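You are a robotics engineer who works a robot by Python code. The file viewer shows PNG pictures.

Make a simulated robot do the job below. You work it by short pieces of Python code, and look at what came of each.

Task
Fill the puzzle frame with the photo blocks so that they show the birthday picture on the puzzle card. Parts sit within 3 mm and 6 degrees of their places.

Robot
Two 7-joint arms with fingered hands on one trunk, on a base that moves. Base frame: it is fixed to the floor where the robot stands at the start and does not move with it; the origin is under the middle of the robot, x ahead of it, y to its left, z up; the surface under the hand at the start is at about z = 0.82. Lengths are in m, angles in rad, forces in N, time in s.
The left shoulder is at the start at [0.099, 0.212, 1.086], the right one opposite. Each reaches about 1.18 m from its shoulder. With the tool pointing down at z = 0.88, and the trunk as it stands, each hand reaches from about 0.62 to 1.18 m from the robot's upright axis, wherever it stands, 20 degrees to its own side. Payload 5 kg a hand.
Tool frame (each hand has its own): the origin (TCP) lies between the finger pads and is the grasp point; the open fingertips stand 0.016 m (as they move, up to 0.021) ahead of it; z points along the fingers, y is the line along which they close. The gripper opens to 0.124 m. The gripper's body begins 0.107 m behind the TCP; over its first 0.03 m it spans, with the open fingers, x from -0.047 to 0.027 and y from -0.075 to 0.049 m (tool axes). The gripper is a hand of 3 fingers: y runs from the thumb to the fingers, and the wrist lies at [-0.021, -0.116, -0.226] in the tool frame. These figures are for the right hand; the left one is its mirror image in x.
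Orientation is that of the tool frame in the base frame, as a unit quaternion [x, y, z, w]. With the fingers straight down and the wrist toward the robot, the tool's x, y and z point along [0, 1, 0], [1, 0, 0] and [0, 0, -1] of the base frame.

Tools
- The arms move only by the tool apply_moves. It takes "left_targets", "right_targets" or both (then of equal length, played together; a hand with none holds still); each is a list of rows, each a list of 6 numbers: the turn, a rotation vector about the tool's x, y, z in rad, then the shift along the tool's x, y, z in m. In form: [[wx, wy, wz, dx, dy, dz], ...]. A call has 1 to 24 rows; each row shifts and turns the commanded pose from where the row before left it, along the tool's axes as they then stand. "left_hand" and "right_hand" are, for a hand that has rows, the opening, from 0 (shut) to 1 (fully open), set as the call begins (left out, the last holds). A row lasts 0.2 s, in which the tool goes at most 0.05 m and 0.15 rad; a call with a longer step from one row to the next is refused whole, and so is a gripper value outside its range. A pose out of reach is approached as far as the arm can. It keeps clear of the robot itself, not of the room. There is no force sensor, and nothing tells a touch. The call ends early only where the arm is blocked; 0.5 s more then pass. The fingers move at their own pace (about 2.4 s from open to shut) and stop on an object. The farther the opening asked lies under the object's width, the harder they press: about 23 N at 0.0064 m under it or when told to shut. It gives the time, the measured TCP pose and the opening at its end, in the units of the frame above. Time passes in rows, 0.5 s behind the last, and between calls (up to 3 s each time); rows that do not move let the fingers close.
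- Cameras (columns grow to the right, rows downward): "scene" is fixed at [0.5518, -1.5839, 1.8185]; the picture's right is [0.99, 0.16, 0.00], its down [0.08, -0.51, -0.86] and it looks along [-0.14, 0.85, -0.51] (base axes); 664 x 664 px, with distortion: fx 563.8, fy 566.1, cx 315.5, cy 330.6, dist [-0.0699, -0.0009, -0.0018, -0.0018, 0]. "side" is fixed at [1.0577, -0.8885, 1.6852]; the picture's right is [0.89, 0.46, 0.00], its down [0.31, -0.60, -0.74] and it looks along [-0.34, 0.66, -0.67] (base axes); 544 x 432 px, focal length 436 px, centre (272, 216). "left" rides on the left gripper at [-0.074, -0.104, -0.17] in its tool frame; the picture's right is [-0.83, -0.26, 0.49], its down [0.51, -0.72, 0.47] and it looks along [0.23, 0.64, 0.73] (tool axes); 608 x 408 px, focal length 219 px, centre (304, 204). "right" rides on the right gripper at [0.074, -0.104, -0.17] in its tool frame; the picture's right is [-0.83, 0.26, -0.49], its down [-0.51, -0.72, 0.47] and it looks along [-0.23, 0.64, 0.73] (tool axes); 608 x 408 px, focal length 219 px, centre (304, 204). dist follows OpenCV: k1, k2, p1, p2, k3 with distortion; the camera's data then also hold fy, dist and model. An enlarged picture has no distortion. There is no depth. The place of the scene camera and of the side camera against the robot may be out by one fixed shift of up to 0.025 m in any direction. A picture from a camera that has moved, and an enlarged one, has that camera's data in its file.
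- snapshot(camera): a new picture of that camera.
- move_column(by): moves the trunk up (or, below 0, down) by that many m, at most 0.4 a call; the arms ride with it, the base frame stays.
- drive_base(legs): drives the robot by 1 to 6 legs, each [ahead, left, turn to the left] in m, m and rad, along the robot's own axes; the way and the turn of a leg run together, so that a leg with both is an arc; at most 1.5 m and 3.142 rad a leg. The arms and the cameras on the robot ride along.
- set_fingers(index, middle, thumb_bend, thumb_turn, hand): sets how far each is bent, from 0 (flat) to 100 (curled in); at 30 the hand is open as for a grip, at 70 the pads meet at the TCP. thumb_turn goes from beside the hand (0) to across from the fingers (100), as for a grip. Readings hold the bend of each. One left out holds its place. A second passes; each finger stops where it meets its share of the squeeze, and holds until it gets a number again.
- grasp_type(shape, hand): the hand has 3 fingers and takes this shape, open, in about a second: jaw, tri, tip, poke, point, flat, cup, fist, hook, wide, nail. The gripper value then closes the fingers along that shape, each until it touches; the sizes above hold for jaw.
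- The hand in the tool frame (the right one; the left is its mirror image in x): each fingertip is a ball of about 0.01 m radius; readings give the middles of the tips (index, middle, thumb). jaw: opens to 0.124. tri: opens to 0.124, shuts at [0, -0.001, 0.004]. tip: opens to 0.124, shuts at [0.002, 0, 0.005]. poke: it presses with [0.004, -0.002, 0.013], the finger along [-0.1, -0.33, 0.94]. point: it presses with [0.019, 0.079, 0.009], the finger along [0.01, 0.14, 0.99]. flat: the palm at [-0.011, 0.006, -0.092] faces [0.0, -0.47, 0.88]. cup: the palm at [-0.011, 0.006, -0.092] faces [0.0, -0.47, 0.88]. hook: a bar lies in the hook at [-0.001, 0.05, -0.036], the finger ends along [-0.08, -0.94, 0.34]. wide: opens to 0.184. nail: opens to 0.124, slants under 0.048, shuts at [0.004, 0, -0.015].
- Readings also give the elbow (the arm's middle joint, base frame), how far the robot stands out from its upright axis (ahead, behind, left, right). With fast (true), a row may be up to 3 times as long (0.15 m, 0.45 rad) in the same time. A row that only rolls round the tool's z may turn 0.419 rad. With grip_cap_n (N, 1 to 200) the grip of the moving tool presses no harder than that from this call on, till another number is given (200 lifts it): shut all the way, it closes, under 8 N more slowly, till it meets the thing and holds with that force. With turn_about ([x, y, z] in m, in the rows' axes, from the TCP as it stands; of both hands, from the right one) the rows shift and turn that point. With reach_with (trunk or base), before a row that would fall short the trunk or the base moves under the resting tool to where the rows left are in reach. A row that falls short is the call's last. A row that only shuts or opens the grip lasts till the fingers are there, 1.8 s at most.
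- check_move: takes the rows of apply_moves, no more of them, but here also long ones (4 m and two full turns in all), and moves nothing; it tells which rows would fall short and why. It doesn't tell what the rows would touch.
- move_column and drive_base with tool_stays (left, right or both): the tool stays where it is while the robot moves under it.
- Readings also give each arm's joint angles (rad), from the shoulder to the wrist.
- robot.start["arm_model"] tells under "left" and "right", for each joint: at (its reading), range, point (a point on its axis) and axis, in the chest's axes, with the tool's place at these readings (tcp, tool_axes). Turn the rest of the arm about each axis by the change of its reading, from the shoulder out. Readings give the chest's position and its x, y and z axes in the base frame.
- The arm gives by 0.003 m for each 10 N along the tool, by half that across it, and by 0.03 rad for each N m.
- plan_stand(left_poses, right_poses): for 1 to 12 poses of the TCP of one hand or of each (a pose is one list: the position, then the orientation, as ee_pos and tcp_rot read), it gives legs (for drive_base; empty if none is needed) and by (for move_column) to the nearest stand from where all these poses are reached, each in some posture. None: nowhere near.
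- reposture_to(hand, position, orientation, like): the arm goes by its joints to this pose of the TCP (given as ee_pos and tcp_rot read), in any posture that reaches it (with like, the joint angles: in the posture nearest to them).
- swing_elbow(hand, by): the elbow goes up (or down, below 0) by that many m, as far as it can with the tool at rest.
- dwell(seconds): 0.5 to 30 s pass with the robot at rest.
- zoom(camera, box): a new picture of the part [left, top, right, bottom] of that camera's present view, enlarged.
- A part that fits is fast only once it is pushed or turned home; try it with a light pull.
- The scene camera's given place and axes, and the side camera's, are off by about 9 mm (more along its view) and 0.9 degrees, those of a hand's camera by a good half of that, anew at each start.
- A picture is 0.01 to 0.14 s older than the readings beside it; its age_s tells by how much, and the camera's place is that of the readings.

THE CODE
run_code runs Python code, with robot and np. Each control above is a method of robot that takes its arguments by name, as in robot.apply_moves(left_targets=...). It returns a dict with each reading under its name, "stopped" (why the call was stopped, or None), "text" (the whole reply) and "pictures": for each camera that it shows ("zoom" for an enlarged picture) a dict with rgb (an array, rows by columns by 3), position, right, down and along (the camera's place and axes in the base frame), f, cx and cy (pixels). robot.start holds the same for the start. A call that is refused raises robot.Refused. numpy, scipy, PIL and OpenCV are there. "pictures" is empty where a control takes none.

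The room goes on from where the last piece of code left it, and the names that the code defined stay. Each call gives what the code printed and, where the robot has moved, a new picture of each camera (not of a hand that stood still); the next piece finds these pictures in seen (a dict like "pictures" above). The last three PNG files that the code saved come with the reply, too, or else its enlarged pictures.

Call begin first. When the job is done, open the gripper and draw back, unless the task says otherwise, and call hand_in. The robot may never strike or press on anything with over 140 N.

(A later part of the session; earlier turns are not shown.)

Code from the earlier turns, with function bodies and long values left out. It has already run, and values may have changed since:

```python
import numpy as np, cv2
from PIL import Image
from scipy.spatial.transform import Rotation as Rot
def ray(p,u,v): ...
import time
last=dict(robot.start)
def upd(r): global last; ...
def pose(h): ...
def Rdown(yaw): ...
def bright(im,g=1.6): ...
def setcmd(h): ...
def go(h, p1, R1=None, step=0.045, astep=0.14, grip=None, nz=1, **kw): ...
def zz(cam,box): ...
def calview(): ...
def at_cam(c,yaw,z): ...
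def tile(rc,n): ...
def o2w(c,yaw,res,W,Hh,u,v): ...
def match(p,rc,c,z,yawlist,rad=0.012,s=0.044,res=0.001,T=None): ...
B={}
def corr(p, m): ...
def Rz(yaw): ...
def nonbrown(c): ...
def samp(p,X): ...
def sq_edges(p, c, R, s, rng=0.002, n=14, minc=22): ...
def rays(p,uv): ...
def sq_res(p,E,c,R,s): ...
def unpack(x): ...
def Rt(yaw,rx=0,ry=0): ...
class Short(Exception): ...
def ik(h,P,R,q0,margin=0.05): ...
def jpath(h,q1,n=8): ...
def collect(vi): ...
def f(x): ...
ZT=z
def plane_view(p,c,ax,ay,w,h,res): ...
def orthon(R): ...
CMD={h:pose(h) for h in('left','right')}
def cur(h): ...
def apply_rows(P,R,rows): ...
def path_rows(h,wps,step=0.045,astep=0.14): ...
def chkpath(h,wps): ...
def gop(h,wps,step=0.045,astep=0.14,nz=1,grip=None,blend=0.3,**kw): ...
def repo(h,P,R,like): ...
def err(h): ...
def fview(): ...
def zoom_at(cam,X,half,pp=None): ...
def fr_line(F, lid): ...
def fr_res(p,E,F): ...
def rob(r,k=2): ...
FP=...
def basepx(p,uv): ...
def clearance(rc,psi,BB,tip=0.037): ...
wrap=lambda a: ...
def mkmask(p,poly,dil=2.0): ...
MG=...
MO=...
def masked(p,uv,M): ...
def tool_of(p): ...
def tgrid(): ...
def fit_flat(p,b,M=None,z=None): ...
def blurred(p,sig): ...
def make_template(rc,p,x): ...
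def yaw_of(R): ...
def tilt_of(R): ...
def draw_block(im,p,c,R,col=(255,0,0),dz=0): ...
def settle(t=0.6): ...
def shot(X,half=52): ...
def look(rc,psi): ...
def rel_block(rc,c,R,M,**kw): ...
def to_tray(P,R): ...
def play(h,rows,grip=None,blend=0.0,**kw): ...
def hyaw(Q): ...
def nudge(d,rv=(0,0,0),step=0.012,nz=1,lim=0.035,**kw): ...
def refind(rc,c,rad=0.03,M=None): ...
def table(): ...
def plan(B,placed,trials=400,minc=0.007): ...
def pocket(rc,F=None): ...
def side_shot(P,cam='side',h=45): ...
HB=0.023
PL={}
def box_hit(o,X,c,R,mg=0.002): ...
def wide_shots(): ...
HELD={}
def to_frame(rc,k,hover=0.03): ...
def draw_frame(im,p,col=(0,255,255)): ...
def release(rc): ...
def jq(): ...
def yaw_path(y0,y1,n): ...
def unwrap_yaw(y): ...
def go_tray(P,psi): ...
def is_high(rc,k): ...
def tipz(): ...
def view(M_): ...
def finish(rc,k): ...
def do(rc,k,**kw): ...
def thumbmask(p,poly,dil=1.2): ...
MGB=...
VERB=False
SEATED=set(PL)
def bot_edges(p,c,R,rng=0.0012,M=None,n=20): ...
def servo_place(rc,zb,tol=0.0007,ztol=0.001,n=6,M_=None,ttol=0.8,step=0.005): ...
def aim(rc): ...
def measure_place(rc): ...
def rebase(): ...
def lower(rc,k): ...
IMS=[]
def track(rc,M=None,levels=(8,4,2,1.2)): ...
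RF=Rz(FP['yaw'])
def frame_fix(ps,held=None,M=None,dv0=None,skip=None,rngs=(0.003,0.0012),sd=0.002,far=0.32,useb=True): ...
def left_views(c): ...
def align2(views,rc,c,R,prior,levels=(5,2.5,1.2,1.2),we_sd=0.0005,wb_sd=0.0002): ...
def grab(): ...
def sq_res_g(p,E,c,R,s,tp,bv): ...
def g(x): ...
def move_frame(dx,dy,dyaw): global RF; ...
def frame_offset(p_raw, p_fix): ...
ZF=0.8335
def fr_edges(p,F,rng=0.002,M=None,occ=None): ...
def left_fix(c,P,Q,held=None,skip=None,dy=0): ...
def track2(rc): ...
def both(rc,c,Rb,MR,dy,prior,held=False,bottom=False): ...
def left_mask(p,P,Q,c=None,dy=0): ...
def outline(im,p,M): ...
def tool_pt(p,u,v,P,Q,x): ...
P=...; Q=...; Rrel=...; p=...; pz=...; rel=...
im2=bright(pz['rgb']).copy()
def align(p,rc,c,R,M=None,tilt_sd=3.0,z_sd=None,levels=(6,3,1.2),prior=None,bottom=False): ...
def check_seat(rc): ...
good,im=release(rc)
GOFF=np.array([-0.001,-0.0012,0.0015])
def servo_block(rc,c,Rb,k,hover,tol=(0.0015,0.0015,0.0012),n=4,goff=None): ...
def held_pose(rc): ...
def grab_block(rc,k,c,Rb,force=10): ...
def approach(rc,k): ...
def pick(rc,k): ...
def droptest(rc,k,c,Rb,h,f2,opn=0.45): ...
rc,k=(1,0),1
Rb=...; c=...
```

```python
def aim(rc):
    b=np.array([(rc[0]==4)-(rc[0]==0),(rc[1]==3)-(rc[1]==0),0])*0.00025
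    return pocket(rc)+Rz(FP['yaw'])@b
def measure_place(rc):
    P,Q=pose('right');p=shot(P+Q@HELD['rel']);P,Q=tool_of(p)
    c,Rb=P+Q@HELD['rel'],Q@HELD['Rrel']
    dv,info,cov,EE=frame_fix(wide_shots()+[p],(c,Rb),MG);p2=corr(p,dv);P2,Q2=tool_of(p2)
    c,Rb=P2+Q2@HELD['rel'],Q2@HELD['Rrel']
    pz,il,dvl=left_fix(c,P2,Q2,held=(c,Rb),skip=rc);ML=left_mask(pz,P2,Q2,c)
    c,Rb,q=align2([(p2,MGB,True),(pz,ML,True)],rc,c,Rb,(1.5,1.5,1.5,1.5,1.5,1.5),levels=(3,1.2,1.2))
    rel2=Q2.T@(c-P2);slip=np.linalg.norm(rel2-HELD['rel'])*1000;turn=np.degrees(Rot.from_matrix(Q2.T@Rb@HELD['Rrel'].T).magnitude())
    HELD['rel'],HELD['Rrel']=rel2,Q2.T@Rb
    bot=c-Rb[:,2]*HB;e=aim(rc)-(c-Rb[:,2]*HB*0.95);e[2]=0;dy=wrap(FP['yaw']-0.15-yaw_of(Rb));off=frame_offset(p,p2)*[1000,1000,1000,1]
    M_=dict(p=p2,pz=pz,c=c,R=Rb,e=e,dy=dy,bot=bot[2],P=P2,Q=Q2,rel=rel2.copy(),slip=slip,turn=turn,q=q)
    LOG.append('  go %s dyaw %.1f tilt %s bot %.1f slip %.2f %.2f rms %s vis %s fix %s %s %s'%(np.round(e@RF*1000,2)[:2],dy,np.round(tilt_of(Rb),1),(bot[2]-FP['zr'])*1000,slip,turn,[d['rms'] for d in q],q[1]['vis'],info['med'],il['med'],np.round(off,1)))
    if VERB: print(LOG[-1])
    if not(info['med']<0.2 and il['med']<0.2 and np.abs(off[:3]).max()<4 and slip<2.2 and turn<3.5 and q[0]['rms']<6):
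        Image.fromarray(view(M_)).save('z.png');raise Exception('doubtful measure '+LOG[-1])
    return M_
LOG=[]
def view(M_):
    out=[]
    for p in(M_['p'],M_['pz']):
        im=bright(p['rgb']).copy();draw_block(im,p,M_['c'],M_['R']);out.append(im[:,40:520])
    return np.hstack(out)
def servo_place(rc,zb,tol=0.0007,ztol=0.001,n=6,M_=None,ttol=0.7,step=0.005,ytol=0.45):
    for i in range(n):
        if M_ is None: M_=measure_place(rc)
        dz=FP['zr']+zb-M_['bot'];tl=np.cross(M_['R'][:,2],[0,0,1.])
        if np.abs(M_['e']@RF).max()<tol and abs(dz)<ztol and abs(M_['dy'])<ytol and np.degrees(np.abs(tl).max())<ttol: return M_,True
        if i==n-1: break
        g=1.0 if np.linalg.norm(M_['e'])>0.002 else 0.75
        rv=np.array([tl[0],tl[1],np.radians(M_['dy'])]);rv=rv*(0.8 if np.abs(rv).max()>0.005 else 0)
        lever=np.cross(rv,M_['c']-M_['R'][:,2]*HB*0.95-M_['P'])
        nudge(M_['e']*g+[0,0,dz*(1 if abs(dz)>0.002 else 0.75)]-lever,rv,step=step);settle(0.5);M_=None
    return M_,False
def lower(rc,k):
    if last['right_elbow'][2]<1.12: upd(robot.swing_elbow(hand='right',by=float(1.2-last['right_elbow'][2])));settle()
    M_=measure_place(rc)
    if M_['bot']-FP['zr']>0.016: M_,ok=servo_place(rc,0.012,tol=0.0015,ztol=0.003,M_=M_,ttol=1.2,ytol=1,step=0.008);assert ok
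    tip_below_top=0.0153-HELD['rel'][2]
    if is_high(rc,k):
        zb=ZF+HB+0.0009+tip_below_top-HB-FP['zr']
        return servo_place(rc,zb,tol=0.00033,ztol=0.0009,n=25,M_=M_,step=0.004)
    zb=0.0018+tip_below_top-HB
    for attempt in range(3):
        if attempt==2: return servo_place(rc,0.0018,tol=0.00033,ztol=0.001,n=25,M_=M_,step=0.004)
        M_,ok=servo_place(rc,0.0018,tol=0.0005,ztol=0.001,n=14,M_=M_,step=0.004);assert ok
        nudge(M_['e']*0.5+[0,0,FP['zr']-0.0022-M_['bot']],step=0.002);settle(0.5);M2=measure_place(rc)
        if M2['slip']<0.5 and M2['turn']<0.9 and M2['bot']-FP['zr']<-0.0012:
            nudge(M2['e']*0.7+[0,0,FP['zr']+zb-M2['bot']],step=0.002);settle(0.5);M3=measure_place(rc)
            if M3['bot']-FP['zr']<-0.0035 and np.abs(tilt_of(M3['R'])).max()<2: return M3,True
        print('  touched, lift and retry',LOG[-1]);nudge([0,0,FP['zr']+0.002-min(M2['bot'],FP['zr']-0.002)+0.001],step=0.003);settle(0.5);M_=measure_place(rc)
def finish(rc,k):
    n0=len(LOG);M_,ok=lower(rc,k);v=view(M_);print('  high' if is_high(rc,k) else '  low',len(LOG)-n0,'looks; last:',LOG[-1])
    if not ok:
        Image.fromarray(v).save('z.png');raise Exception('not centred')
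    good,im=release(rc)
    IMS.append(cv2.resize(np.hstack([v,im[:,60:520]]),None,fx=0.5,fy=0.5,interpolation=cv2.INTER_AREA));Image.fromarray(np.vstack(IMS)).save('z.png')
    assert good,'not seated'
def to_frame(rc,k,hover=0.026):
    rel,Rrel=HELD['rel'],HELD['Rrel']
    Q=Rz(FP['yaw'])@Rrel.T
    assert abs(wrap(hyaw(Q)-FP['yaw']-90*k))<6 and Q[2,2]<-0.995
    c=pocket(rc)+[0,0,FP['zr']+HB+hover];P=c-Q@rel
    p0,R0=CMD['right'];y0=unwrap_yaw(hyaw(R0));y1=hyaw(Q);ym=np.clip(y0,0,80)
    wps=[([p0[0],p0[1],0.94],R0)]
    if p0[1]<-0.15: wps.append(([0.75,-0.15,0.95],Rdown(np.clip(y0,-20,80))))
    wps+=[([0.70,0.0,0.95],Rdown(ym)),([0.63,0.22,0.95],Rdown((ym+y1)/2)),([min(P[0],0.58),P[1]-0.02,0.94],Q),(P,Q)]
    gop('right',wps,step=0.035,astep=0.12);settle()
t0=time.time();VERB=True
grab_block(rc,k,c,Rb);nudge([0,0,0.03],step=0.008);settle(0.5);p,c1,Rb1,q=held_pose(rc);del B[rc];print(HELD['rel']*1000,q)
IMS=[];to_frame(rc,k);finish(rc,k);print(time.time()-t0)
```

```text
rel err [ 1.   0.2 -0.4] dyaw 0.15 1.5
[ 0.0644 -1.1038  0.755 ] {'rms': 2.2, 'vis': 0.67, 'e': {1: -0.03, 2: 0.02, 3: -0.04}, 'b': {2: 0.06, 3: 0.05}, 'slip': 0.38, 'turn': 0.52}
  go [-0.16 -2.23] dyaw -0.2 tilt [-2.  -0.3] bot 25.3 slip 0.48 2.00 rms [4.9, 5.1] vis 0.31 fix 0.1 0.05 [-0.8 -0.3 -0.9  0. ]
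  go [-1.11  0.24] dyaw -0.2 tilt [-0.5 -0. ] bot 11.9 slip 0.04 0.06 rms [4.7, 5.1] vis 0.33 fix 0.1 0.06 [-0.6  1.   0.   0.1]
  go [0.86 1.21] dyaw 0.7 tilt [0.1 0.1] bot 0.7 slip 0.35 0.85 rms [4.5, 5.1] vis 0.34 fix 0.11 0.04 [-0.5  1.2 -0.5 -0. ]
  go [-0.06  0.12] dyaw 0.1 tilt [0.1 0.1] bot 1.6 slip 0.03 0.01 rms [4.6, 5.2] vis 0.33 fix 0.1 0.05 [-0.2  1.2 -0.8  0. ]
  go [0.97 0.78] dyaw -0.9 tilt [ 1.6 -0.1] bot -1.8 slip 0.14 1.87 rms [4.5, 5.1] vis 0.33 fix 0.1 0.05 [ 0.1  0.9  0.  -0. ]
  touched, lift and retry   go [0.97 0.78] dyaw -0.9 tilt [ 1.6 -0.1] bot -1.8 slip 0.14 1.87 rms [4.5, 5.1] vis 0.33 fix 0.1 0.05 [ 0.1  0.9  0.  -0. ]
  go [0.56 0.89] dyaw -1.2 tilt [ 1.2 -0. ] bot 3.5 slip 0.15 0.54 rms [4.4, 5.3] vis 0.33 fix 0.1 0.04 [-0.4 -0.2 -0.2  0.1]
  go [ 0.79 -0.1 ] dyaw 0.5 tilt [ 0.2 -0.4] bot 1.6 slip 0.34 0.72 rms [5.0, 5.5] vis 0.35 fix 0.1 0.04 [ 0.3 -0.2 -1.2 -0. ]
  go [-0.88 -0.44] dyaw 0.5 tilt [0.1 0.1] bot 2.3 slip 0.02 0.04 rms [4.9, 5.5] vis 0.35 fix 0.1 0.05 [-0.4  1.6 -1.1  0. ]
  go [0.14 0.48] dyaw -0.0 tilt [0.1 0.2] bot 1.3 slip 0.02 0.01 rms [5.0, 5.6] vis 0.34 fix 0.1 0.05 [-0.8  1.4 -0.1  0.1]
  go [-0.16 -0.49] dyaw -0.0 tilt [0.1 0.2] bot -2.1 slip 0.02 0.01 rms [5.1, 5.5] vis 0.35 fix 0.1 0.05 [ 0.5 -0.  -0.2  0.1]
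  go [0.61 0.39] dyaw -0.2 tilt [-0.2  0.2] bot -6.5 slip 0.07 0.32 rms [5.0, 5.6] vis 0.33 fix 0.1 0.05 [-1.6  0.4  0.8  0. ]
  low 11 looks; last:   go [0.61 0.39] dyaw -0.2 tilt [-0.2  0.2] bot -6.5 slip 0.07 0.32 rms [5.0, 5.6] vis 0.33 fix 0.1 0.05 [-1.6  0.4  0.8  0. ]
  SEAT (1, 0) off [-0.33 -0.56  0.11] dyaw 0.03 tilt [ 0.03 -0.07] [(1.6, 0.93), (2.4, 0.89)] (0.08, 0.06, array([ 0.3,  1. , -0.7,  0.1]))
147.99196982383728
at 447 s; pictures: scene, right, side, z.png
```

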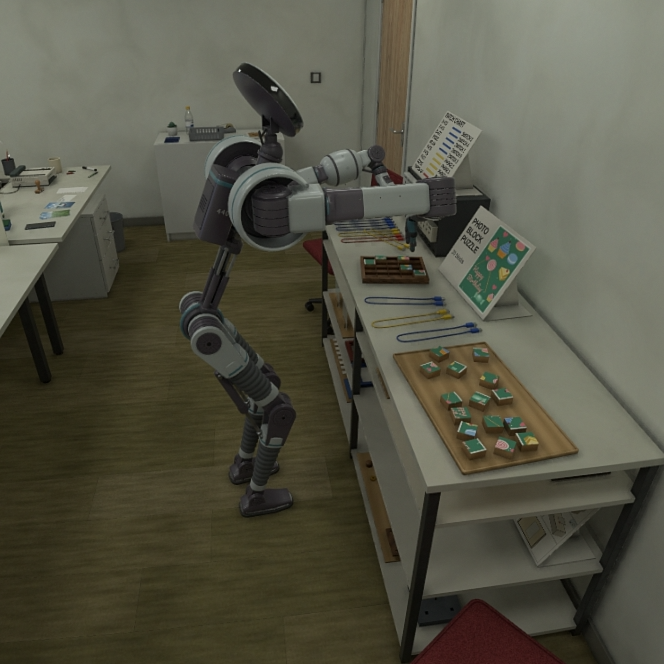

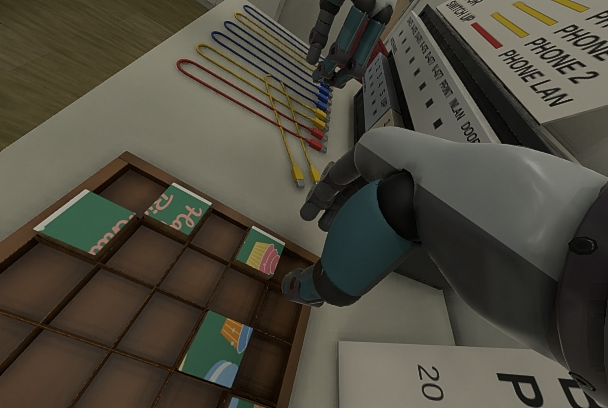

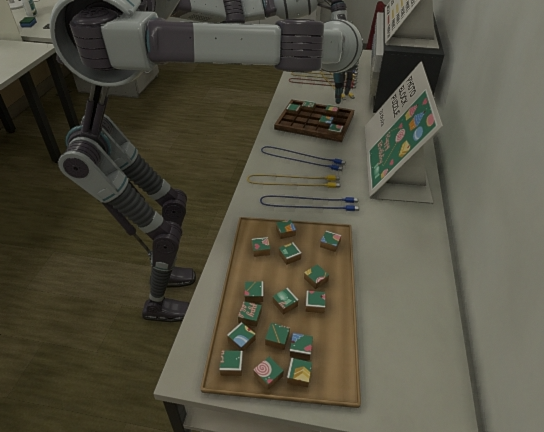

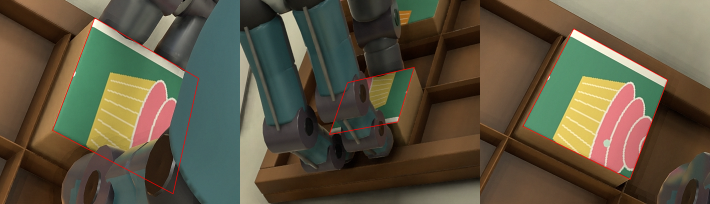

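```python
VERB=False
def compare(rc,M_):
    for nm,vs in(('R tex',[(M_['p'],MGB,False)]),('R+bot',[(M_['p'],MGB,True)]),('RL tex',[(M_['p'],MGB,False),(M_['pz'],left_mask(M_['pz'],M_['P'],M_['Q'],M_['c']),False)]),('RL+bot',[(M_['p'],MGB,True),(M_['pz'],left_mask(M_['pz'],M_['P'],M_['Q'],M_['c']),True)])):
        c,Rb,q=align2(vs,rc,M_['c'],M_['R'],(3,3,3,3,3,3),levels=(3,1.2,1.2))
        print(nm,np.round((c-Rb[:,2]*HB-pocket(rc)-[0,0,FP['zr']])@RF*1000,2),tilt_of(Rb),q)
rc,k=(1,1),0
pick(rc,k);to_frame(rc,k);M_=measure_place(rc);print(LOG[-1]);compare(rc,M_)
ims=[]
for p in(M_['p'],M_['pz']):
    im=bright(p['rgb']).copy();draw_block(im,p,M_['c'],M_['R']);draw_block(im,p,M_['c'],M_['R'],(255,255,0),HB);ims.append(im)
outline(ims[1],M_['pz'],left_mask(M_['pz'],M_['P'],M_['Q'],M_['c']))
Image.fromarray(np.hstack(ims)).save('z.png')
```

```text
PICK (1, 1) k 0 psi 44 clear 26
look (1, 1) ncc 0.91 [ 0.6937 -0.1009 44.3919  0.8523] [24, 20, 24, 23] 0.032 moved [-0.9  0.4] -0.0
  lifted [-1.5 -0.7  0.8] [ 0.74 -0.01] 2.0 0.4 0.25 0.0383 [ 2.09  1.67 -2.12  2.24  0.92 -0.66  0.57] [ 0.42 -0.55  1.26]
  go [-2.17  0.57] dyaw -0.2 tilt [ 0.1 -0.4] bot 25.0 slip 0.12 0.27 rms [3.3, 3.6] vis 0.81 fix 0.08 0.06 [ 0.3  1.1 -0.5  0.1]
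R tex [ 2.58 -0.8  24.63] [ 0.01 -0.19] [{'rms': 2.2, 'vis': 0.64, 'e': {0: -0.03, 1: 0.08, 2: 0.04}}]
R+bot [ 2.4  -0.64 24.87] [ 0.06 -0.35] [{'rms': 2.2, 'vis': 0.64, 'e': {0: -0.05, 1: 0.08, 2: 0.0}, 'b': {1: 0.08, 2: 0.05}}]
RL tex [ 2.14 -0.55 25.  ] [ 0.16 -0.47] [{'rms': 3.2, 'vis': 0.64, 'e': {0: 0.1, 1: 0.08, 2: -0.06}}, {'rms': 3.6, 'vis': 0.81, 'e': {0: -0.12, 1: 0.32, 2: 0.39, 3: 0.31}}]
RL+bot [ 2.17 -0.56 24.98] [ 0.1  -0.44] [{'rms': 3.3, 'vis': 0.64, 'e': {0: 0.1, 1: 0.07, 2: -0.1}, 'b': {1: 0.04, 2: -0.06}}, {'rms': 3.6, 'vis': 0.81, 'e': {0: -0.12, 1: 0.27, 2: 0.34, 3: 0.35}, 'b': {1: 0.36, 2: 0.26}}]
at 467 s; pictures: scene, right, side, z.png
```

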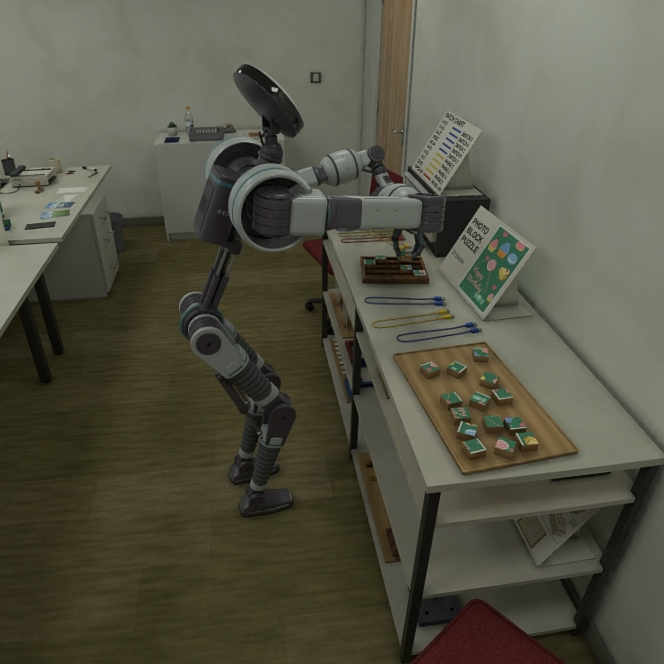

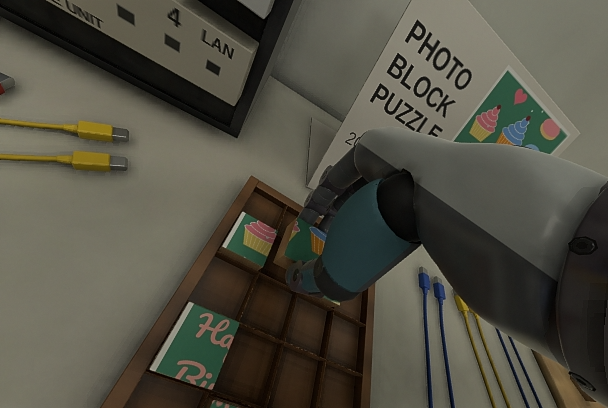

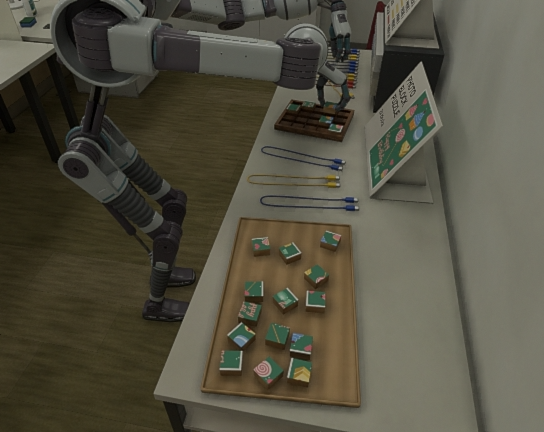

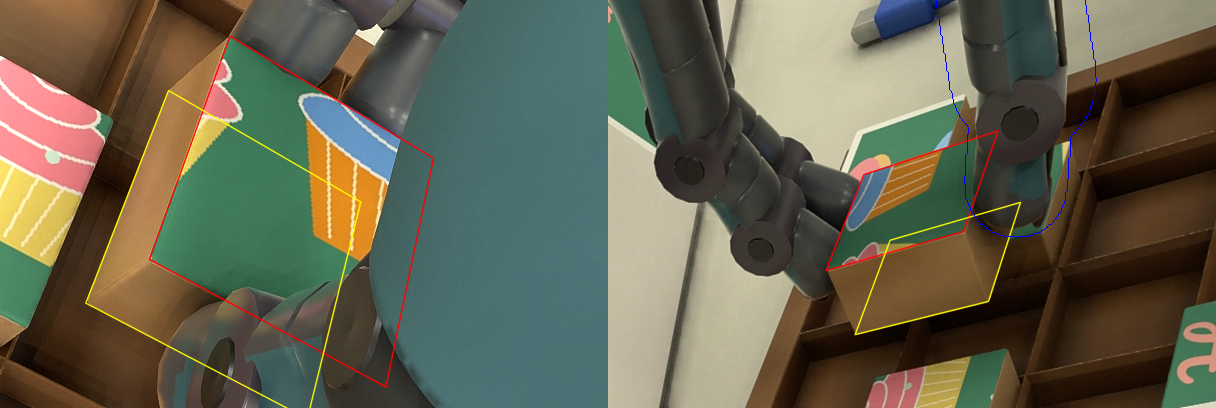

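```python
def measure_place(rc):
    P,Q=pose('right');p=shot(P+Q@HELD['rel']);P,Q=tool_of(p)
    c,Rb=P+Q@HELD['rel'],Q@HELD['Rrel']
    dv,info,cov,EE=frame_fix(wide_shots()+[p],(c,Rb),MG);p2=corr(p,dv);P2,Q2=tool_of(p2)
    c,Rb=P2+Q2@HELD['rel'],Q2@HELD['Rrel']
    pz,il,dvl=left_fix(c,P2,Q2,held=(c,Rb),skip=rc);ML=left_mask(pz,P2,Q2,c)
    cR,Rb,qR=align2([(p2,MGB,True)],rc,c,Rb,(1.5,1.5,1.5,1.5,1.5,1.5),levels=(3,1.2,1.2))
    cL,_,qL=align2([(pz,ML,True)],rc,cR,Rb,(1.5,1.5,1.5,.01,.01,.01),levels=(3,1.2,1.2))
    nn=np.cross(cR-p2['position'],cR-pz['position']);nn/=np.linalg.norm(nn);ep=(cL-cR)@nn
    pz=dict(pz,position=pz['position']-ep*nn)
    c,Rb,q=align2([(p2,MGB,True),(pz,ML,True)],rc,cR,Rb,(1.5,1.5,1.5,1.5,1.5,1.5),levels=(1.2,1.2))
    dd=(c-cR)@(cR-p2['position'])/np.linalg.norm(cR-p2['position'])
    rel2=Q2.T@(c-P2);slip=np.linalg.norm(rel2-HELD['rel'])*1000;turn=np.degrees(Rot.from_matrix(Q2.T@Rb@HELD['Rrel'].T).magnitude())
    HELD['rel'],HELD['Rrel']=rel2,Q2.T@Rb
    bot=c-Rb[:,2]*HB;e=aim(rc)-(c-Rb[:,2]*HB*0.95);e[2]=0;dy=wrap(FP['yaw']-0.15-yaw_of(Rb));off=frame_offset(p,p2)*[1000,1000,1000,1]
    M_=dict(p=p2,pz=pz,c=c,R=Rb,e=e,dy=dy,bot=bot[2],P=P2,Q=Q2,rel=rel2.copy(),slip=slip,turn=turn,q=q,ep=ep,dd=dd)
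    LOG.append('go %s dyaw %.1f tilt %s bot %.1f slip %.2f %.2f rms %s vis %s ep %.2f dd %.2f fix %s %s %s'%(np.round(e@RF*1000,2)[:2],dy,np.round(tilt_of(Rb),1),(bot[2]-FP['zr'])*1000,slip,turn,[d['rms'] for d in q],q[1]['vis'],ep*1000,dd*1000,info['med'],il['med'],np.round(off,1)))
    if VERB: print(LOG[-1])
    if not(info['med']<0.2 and il['med']<0.2 and np.abs(off[:3]).max()<4 and slip<2.2 and turn<3.5 and q[0]['rms']<6 and abs(ep)<0.001):
        Image.fromarray(view(M_)).save('z.png');raise Exception('doubtful measure '+LOG[-1])
    return M_
def lower(rc,k):
    if last['right_elbow'][2]<1.12: upd(robot.swing_elbow(hand='right',by=float(1.2-last['right_elbow'][2])));settle()
    M_=measure_place(rc)
    if M_['bot']-FP['zr']>0.016: M_,ok=servo_place(rc,0.011,tol=0.0015,ztol=0.003,M_=M_,ttol=1.2,ytol=1,step=0.008);assert ok
    tip_below_top=0.0153-HELD['rel'][2]
    if is_high(rc,k):
        zb=ZF+HB+0.0009+tip_below_top-HB-FP['zr']
        return servo_place(rc,zb,tol=0.00033,ztol=0.0009,n=25,M_=M_,step=0.004)
    zb=0.0018+tip_below_top-HB
    for attempt in range(4):
        if attempt==3: return servo_place(rc,0.002,tol=0.00033,ztol=0.001,n=25,M_=M_,step=0.004)
        M_,ok=servo_place(rc,0.0022,tol=0.0005,ztol=0.001,n=14,M_=M_,step=0.004);assert ok
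        nudge(M_['e']*0.5+[0,0,FP['zr']-0.0022-M_['bot']],step=0.002);settle(0.5);M2=measure_place(rc)
        if M2['slip']<0.5 and M2['turn']<0.9 and M2['bot']-FP['zr']<-0.001:
            nudge(M2['e']*0.7+[0,0,FP['zr']+zb-M2['bot']],step=0.002);settle(0.5);M2=measure_place(rc)
            if M2['bot']-FP['zr']<-0.0035 and np.abs(tilt_of(M2['R'])).max()<2: return M2,True
        print('  touched, lift and retry',LOG[-1]);nudge([0,0,FP['zr']+0.003-min(M2['bot'],FP['zr']-0.002)],step=0.003);settle(0.5);M_=measure_place(rc)
IMS=[];finish(rc,k);do((4,3),0)
```

```text
low 6 looks; last: go [ 0.35 -0.15] dyaw -0.1 tilt [-0.   0.1] bot -6.4 slip 0.07 0.04 rms [2.3, 2.9] vis 0.82 ep 0.26 dd -0.66 fix 0.07 0.05 [-0.4  1.1 -1.1  0. ]
  SEAT (1, 1) off [-0.36  0.33 -0.05] dyaw -0.08 tilt [ 0.12 -0.28] [(1.6, 0.93), (2.8, 0.89)] (0.09, 0.08, array([ 0.4,  1.4, -0.3,  0. ]))
PICK (4, 3) k 0 psi 146 clear 17
look (4, 3) ncc 0.86 [  0.744   -0.1789 145.5656   0.8523] [11, 24, 24, 24] 0.009 moved [-0.2 -0.6] -0.1
  lifted [-1.4  0.3  1.1] [-0.88  0.11] 3.6 0.96 0.71 0.0391 [ 2.03  1.4  -2.    1.63  2.2  -1.4  -1.98] [ 0.53 -0.48  1.27]
  at frame [ 1.91  0.14 -1.87  2.03  0.87 -1.77  2.31] [0.63 0.08 1.23]
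  low 9 looks; last: go [0.69 0.03] dyaw 0.1 tilt [0.2 1. ] bot -6.7 slip 0.58 0.95 rms [3.1, 2.6] vis 0.8 ep 0.19 dd -0.92 fix 0.1 0.09 [-1.   0.9 -0.8 -0. ]
  SEAT (4, 3) off [-0.45  0.07 -0.23] dyaw -0.01 tilt [-0.03 -0.05] [(1.6, 0.93), (2.0, 0.91)] (0.06, 0.07, array([-0.1,  0.2, -1.3,  0. ]))
at 520 s; pictures: scene, right, side, z.png
```

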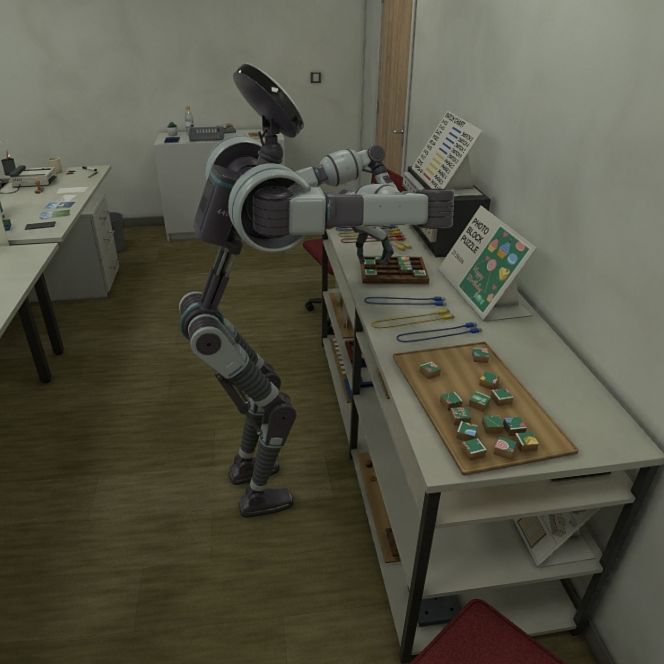

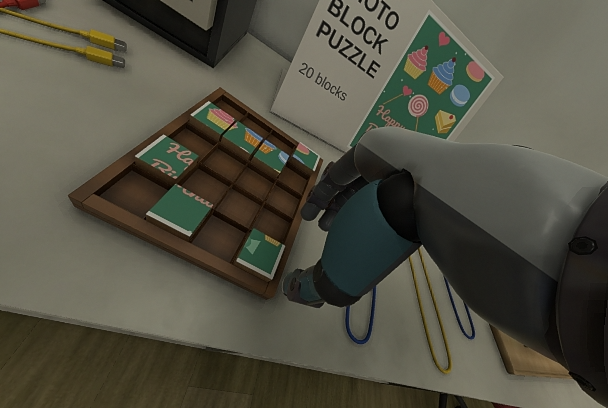

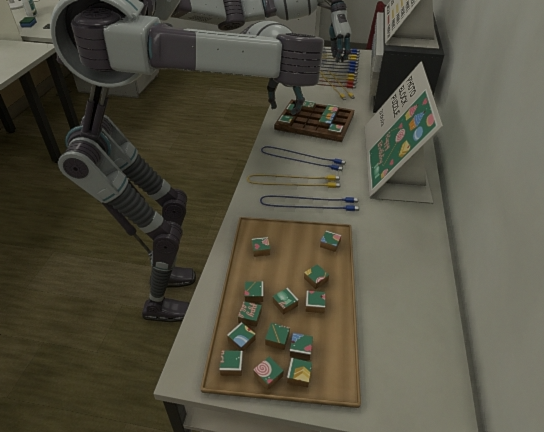

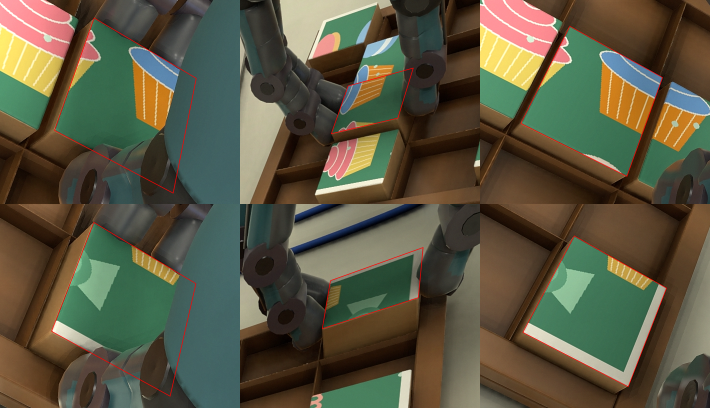

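```python
IMS=[];do((3,3),1);do((3,2),0)
```

```text
PICK (3, 3) k 1 psi -54 clear 75
look (3, 3) ncc 0.87 [   0.6651   -0.1906 -144.0732    0.8504] [24, 24, 11, 24] 0.025 moved [-1.2  2. ] -0.0
  lifted [-1.  -1.2  1.6] [ 1.04 -0.21] 3.3 0.32 0.34 0.0375 [ 1.9   1.51 -1.96  2.35  0.78 -1.71  2.39] [ 0.48 -0.51  1.26]
  at frame [ 2.03  0.46 -1.98  1.96  1.1  -0.58  0.56] [ 0.67 -0.07  1.28]
  low 14 looks; last: go [ 0.17 -0.03] dyaw -0.4 tilt [-0.7 -0.4] bot -8.4 slip 0.20 0.41 rms [3.9, 0.0] vis 0.0 ep 0.00 dd -0.00 fix 0.06 0.08 [-0.1 -0.2 -1.2 -0. ]
  SEAT (3, 3) off [ 0.1   0.11 -0.11] dyaw 0.93 tilt [ 0.01 -0.11] [(1.8, 0.93), (2.1, 0.87)] (0.06, 0.08, array([-0.1,  0.9, -0.3, -0. ]))
PICK (3, 2) k 0 psi -79 clear 11
look (3, 2) ncc 0.8 [  0.8281  -0.4123 -79.1552   0.8519] [23, 24, 24, 24] 0.018 moved [ 0.8 -0.3] -0.1
Traceback (most recent call last):
  File "code39", line 11, in do
    pick(rc,k,**kw);to_frame(rc,k);print('  at frame',*jq());finish(rc,k)
    ~~~~^^^^^^^^^^^
  File "code65", line 42, in pick
    c,Rb=approach(rc,k);grab_block(rc,k,c,Rb)
         ~~~~~~~~^^^^^^
  File "code65", line 34, in approach
    p,x=look(rc,psi)
        ~~~~^^^^^^^^
  File "code27", line 95, in look
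    assert mt[0]>0.8 and md<0.15
           ^^^^^^^^^^^^^^^^^^^^^
AssertionError
at 576 s; pictures: scene, right, side, z.png
```

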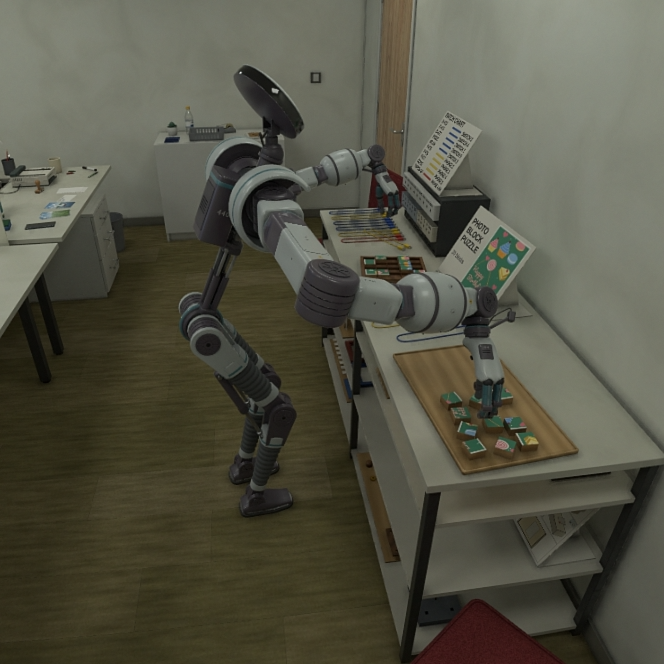

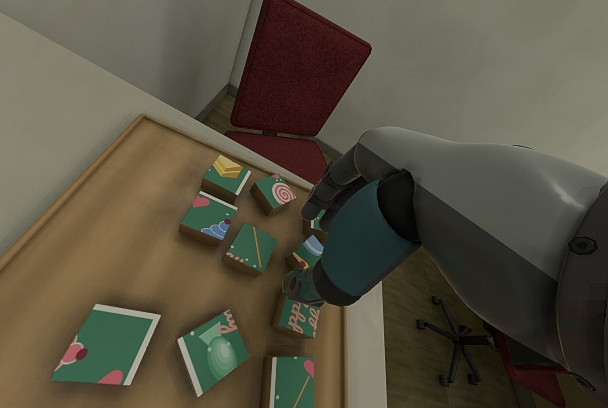

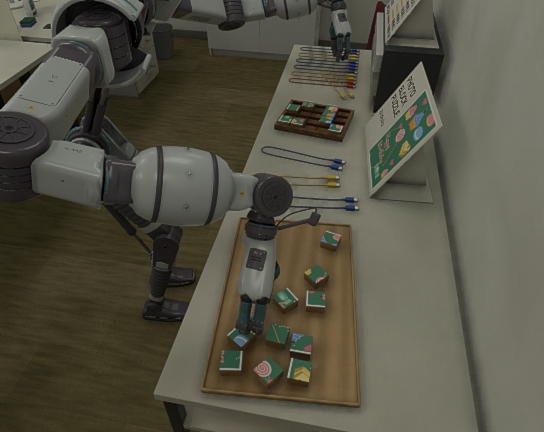

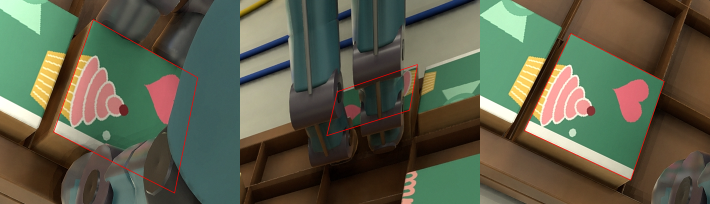

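```python
def look(rc,psi):
    b=B[rc];R=Rdown(psi);c=np.array([b[0],b[1],ZT])
    gop('right',[(c-R@np.array([0.035,0,0.06]),R)],grip=0.45);settle()
    p=shot(c);mt=match(p,rc,b[:2],ZT,b[2]+np.arange(-6,6.1,1.5),rad=0.008,s=0.044)
    x,ne,md=fit_flat(p,[*mt[1],mt[2]],MO);print('  look ncc',round(mt[0],2),x,ne,round(md,3),'moved',np.round((x[:2]-b[:2])*1000,1),round(x[2]-b[2],1))
    assert mt[0]>0.72 and md<0.08 and min(ne)>=5
    make_template(rc,p,x);B[rc]=x[:3].copy();return p,x
IMS=[];do((3,2),0);do((0,1),1)
```

```text
PICK (3, 2) k 0 psi -79 clear 11
  look ncc 0.78 [  0.8271  -0.4135 -79.1995   0.8517] [23, 24, 24, 24] 0.025 moved [-0.2 -1.6] -0.1
  lifted [-0.7 -0.1  0.2] [-0.65 -1.49] 2.9 0.9 0.89 0.0393 [ 1.88  1.61 -1.84  1.78  0.94 -1.56  2.18] [ 0.44 -0.54  1.27]
  at frame [ 1.82  0.13 -1.76  1.85  0.79 -1.77  2.09] [0.62 0.08 1.2 ]
  low 8 looks; last: go [-0.3  0.3] dyaw -0.2 tilt [-0.2 -0.1] bot -6.3 slip 0.07 0.15 rms [2.0, 2.0] vis 0.8 ep 0.17 dd -0.46 fix 0.09 0.09 [ 0.5  0.2 -0.3  0.1]
  SEAT (3, 2) off [ 0.2  -0.27 -0.08] dyaw -0.05 tilt [ 0.18 -0.14] [(1.3, 0.93), (1.8, 0.91)] (0.08, 0.09, array([-1.1,  1.8,  0.6, -0. ]))
PICK (0, 1) k 1 psi 17 clear 19
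  look ncc 0.89 [  0.8844  -0.4114 -73.2845   0.8517] [24, 24, 24, 24] 0.02 moved [ 1. -1.] -0.1
  lifted [-0.9 -1.3  1.6] [ 0.52 -0.14] 1.8 0.33 0.24 0.0386 [ 1.87  1.76 -1.84  1.6   1.5  -0.55  0.12] [ 0.38 -0.57  1.27]
  at frame [ 1.9   0.32 -1.78  1.46  1.53 -0.68 -0.05] [ 0.66 -0.    1.23]
  touched, lift and retry go [-0.02  0.36] dyaw 1.0 tilt [-0.9 -0.8] bot -2.9 slip 0.47 1.60 rms [3.6, 3.8] vis 0.33 ep 0.03 dd -0.62 fix 0.11 0.1 [ 1.3  0.6 -1.1  0. ]
  touched, lift and retry go [-0.1  -0.09] dyaw -0.9 tilt [-0.4  1.6] bot -1.3 slip 0.61 1.65 rms [3.6, 4.2] vis 0.32 ep -0.04 dd -0.62 fix 0.1 0.1 [-0.5 -0.9  0.3  0. ]
  low 13 looks; last: go [0.33 0.22] dyaw -0.1 tilt [ 0.  -0.2] bot -7.8 slip 0.37 0.37 rms [3.4, 3.8] vis 0.34 ep 0.02 dd -0.67 fix 0.11 0.1 [ 0.2  0.1 -0.4 -0. ]
  SEAT (0, 1) off [-0.51 -0.3   0.01] dyaw 0.14 tilt [0.05 0.01] [(1.4, 0.93), (1.9, 0.87)] (0.08, 0.09, array([ 0.2,  1.2, -0.8,  0. ]))
at 658 s; pictures: scene, right, side, z.png
```

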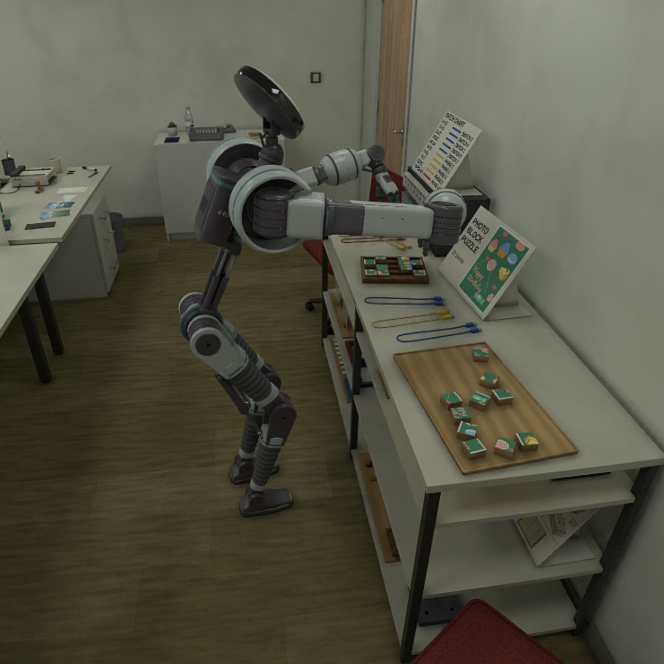

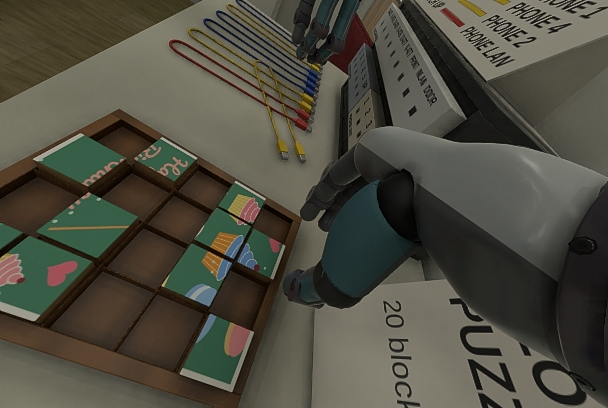

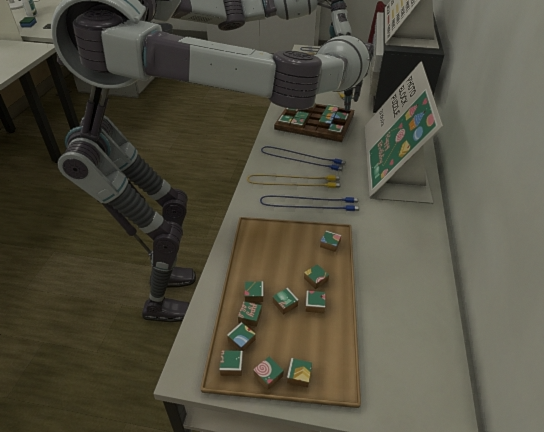

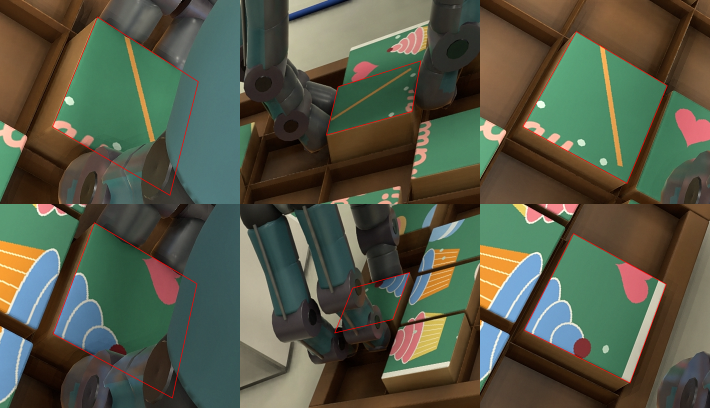

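```python
_lower=lower
def lower(rc,k):
    if not is_high(rc,k): return _lower(rc,k)
    if last['right_elbow'][2]<1.12: upd(robot.swing_elbow(hand='right',by=float(1.2-last['right_elbow'][2])));settle()
    M_=measure_place(rc)
    if M_['bot']-FP['zr']>0.016: M_,ok=servo_place(rc,0.012,tol=0.0015,ztol=0.003,M_=M_,ttol=1.2,ytol=1,step=0.008);assert ok
    zb=ZF+HB+0.0009+0.0153-HELD['rel'][2]-HB-FP['zr']
    return servo_place(rc,zb,tol=0.00028,ztol=0.0009,n=35,M_=M_,step=0.004,ytol=0.35,ttol=0.6)
rc,k=(2,3),0
pick(rc,k);to_frame(rc,k);n0=len(LOG);M_,ok=lower(rc,k);print(ok);print('\n'.join(LOG[n0:]))
Image.fromarray(view(M_)).save('z.png')
```

```text
PICK (2, 3) k 0 psi -76 clear 22
  look ncc 0.9 [  0.9077  -0.4678 -75.6531   0.8523] [9, 13, 24, 24] 0.027 moved [ 2.3 -1.3] -0.1
  lifted [-1.6 -2.1  1.2] [ 0.81 -0.7 ] 3.4 0.71 1.36 0.0395 [ 1.74  1.54 -1.67  1.5   0.95 -1.42  1.96] [ 0.48 -0.52  1.26]
True
go [-0.1  -0.71] dyaw 0.1 tilt [ 0.2 -1.8] bot 24.8 slip 0.48 1.63 rms [4.1, 2.9] vis 0.73 ep 0.23 dd -0.04 fix 0.08 0.1 [-0.6  0.6 -0.8 -0. ]
go [0.32 0.39] dyaw 0.0 tilt [-0.1 -0.1] bot 12.1 slip 0.01 0.05 rms [4.1, 2.8] vis 0.73 ep 0.20 dd -0.12 fix 0.08 0.11 [-1.3 -1.  -0.1 -0. ]
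go [0.86 1.05] dyaw -0.5 tilt [-0.7  1.2] bot 4.9 slip 0.40 1.56 rms [3.6, 2.7] vis 0.74 ep 0.21 dd 0.13 fix 0.09 0.1 [ 0.2  0.8 -1.4 -0. ]
go [0.3  1.17] dyaw 0.0 tilt [-0.   0.3] bot 3.7 slip 0.01 0.10 rms [3.5, 2.8] vis 0.73 ep 0.20 dd 0.11 fix 0.08 0.11 [ 0.3  1.2 -0.5  0. ]
go [0.4  0.01] dyaw -0.3 tilt [ 0.  -0.2] bot 3.2 slip 0.12 0.29 rms [3.6, 2.7] vis 0.74 ep 0.19 dd 0.17 fix 0.09 0.11 [ 0.6  0.1 -0.4 -0. ]
go [-0.66 -0.22] dyaw 0.3 tilt [ 0.1 -0.2] bot 3.3 slip 0.32 0.57 rms [3.7, 2.7] vis 0.74 ep 0.22 dd 0.07 fix 0.08 0.12 [ 0.   0.9 -0.7  0.1]
go [-0.65 -0.24] dyaw 0.3 tilt [ 0.1 -0.2] bot 3.3 slip 0.04 0.04 rms [3.8, 2.6] vis 0.74 ep 0.20 dd 0.01 fix 0.08 0.11 [-0.   0.8 -0.8  0.1]
go [0.06 0.16] dyaw 0.5 tilt [ 0.1 -0.2] bot 3.3 slip 0.09 0.22 rms [3.8, 2.6] vis 0.74 ep 0.17 dd 0.09 fix 0.08 0.11 [ 0.9  0.  -1.8 -0. ]
go [0.49 0.7 ] dyaw -0.0 tilt [0.  0.3] bot 3.6 slip 0.06 0.04 rms [3.7, 2.6] vis 0.74 ep 0.21 dd 0.17 fix 0.08 0.11 [-0.2  1.  -1.   0. ]
go [-0.12 -0.01] dyaw -0.0 tilt [-0.4 -0.3] bot 3.6 slip 0.14 0.03 rms [3.8, 2.9] vis 0.74 ep 0.21 dd -0.04 fix 0.08 0.11 [ 0.2  0.6 -0.7  0.1]
at 696 s; pictures: scene, right, side, z.png
```

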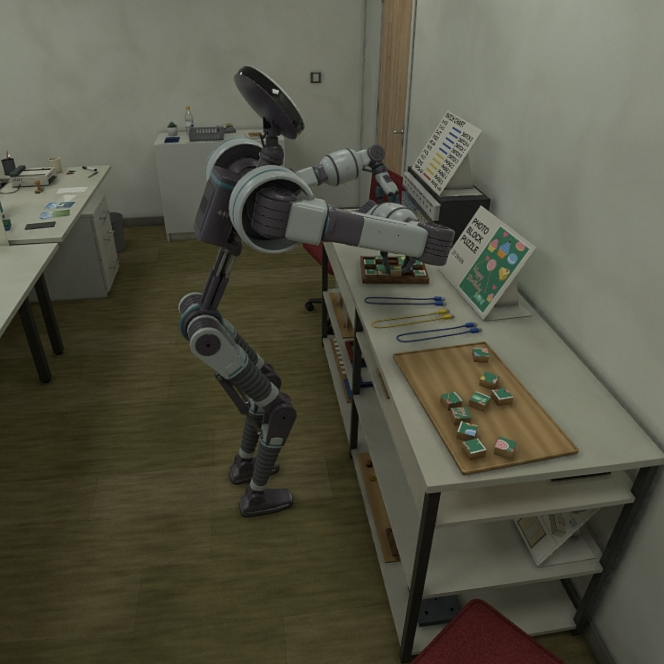

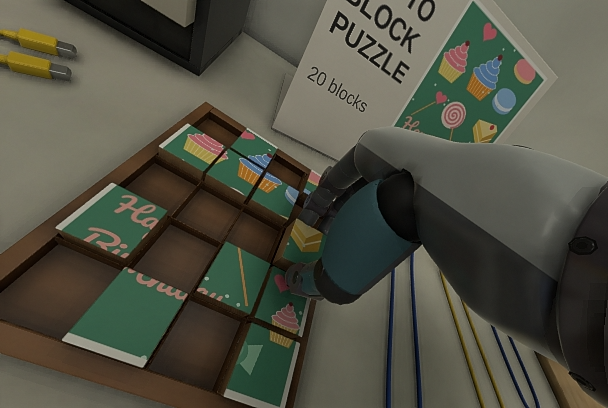

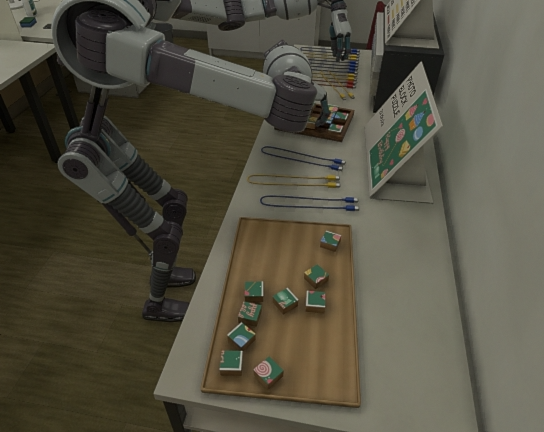

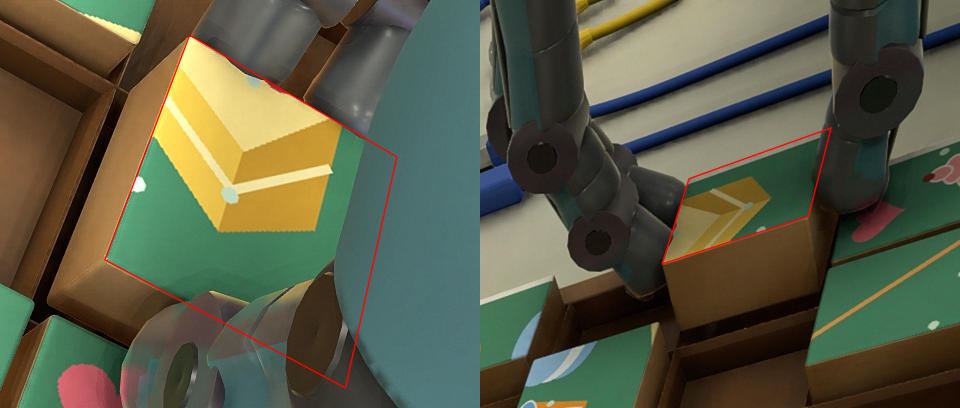

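```python
pz=M_['pz'];print('index nail',tool_pt(pz,650-480+40,301,M_['P'],M_['Q'],0.009)*1000,'thumb low',tool_pt(pz,855-480+40,214,M_['P'],M_['Q'],0.0)*1000,M_['P'][2],HELD['rel']*1000)
z=bright(pz['rgb'],2.4)
good,im=release(rc);print(good)
Image.fromarray(np.hstack([cv2.resize(z[200:336,140:276],(408,408),interpolation=cv2.INTER_CUBIC),cv2.resize(z[120:256,350:486],(408,408),interpolation=cv2.INTER_CUBIC),im[:,60:520]])).save('z.png')
```

```text
index nail [ 9.     29.8134 17.9078] thumb low [  0.     -32.1426  15.8286] 0.8728246114488898 [-1.1133 -2.3588  0.918 ]
  SEAT (2, 3) off [ 3.01 -3.77 -0.12] dyaw 1.65 tilt [  2.52 -14.06] [(2.7, 0.93), (16.8, 0.84)] (0.08, 0.11, array([-0.2,  0.3,  0.5, -0.1]))
False
at 701 s; pictures: scene, right, side, z.png
```

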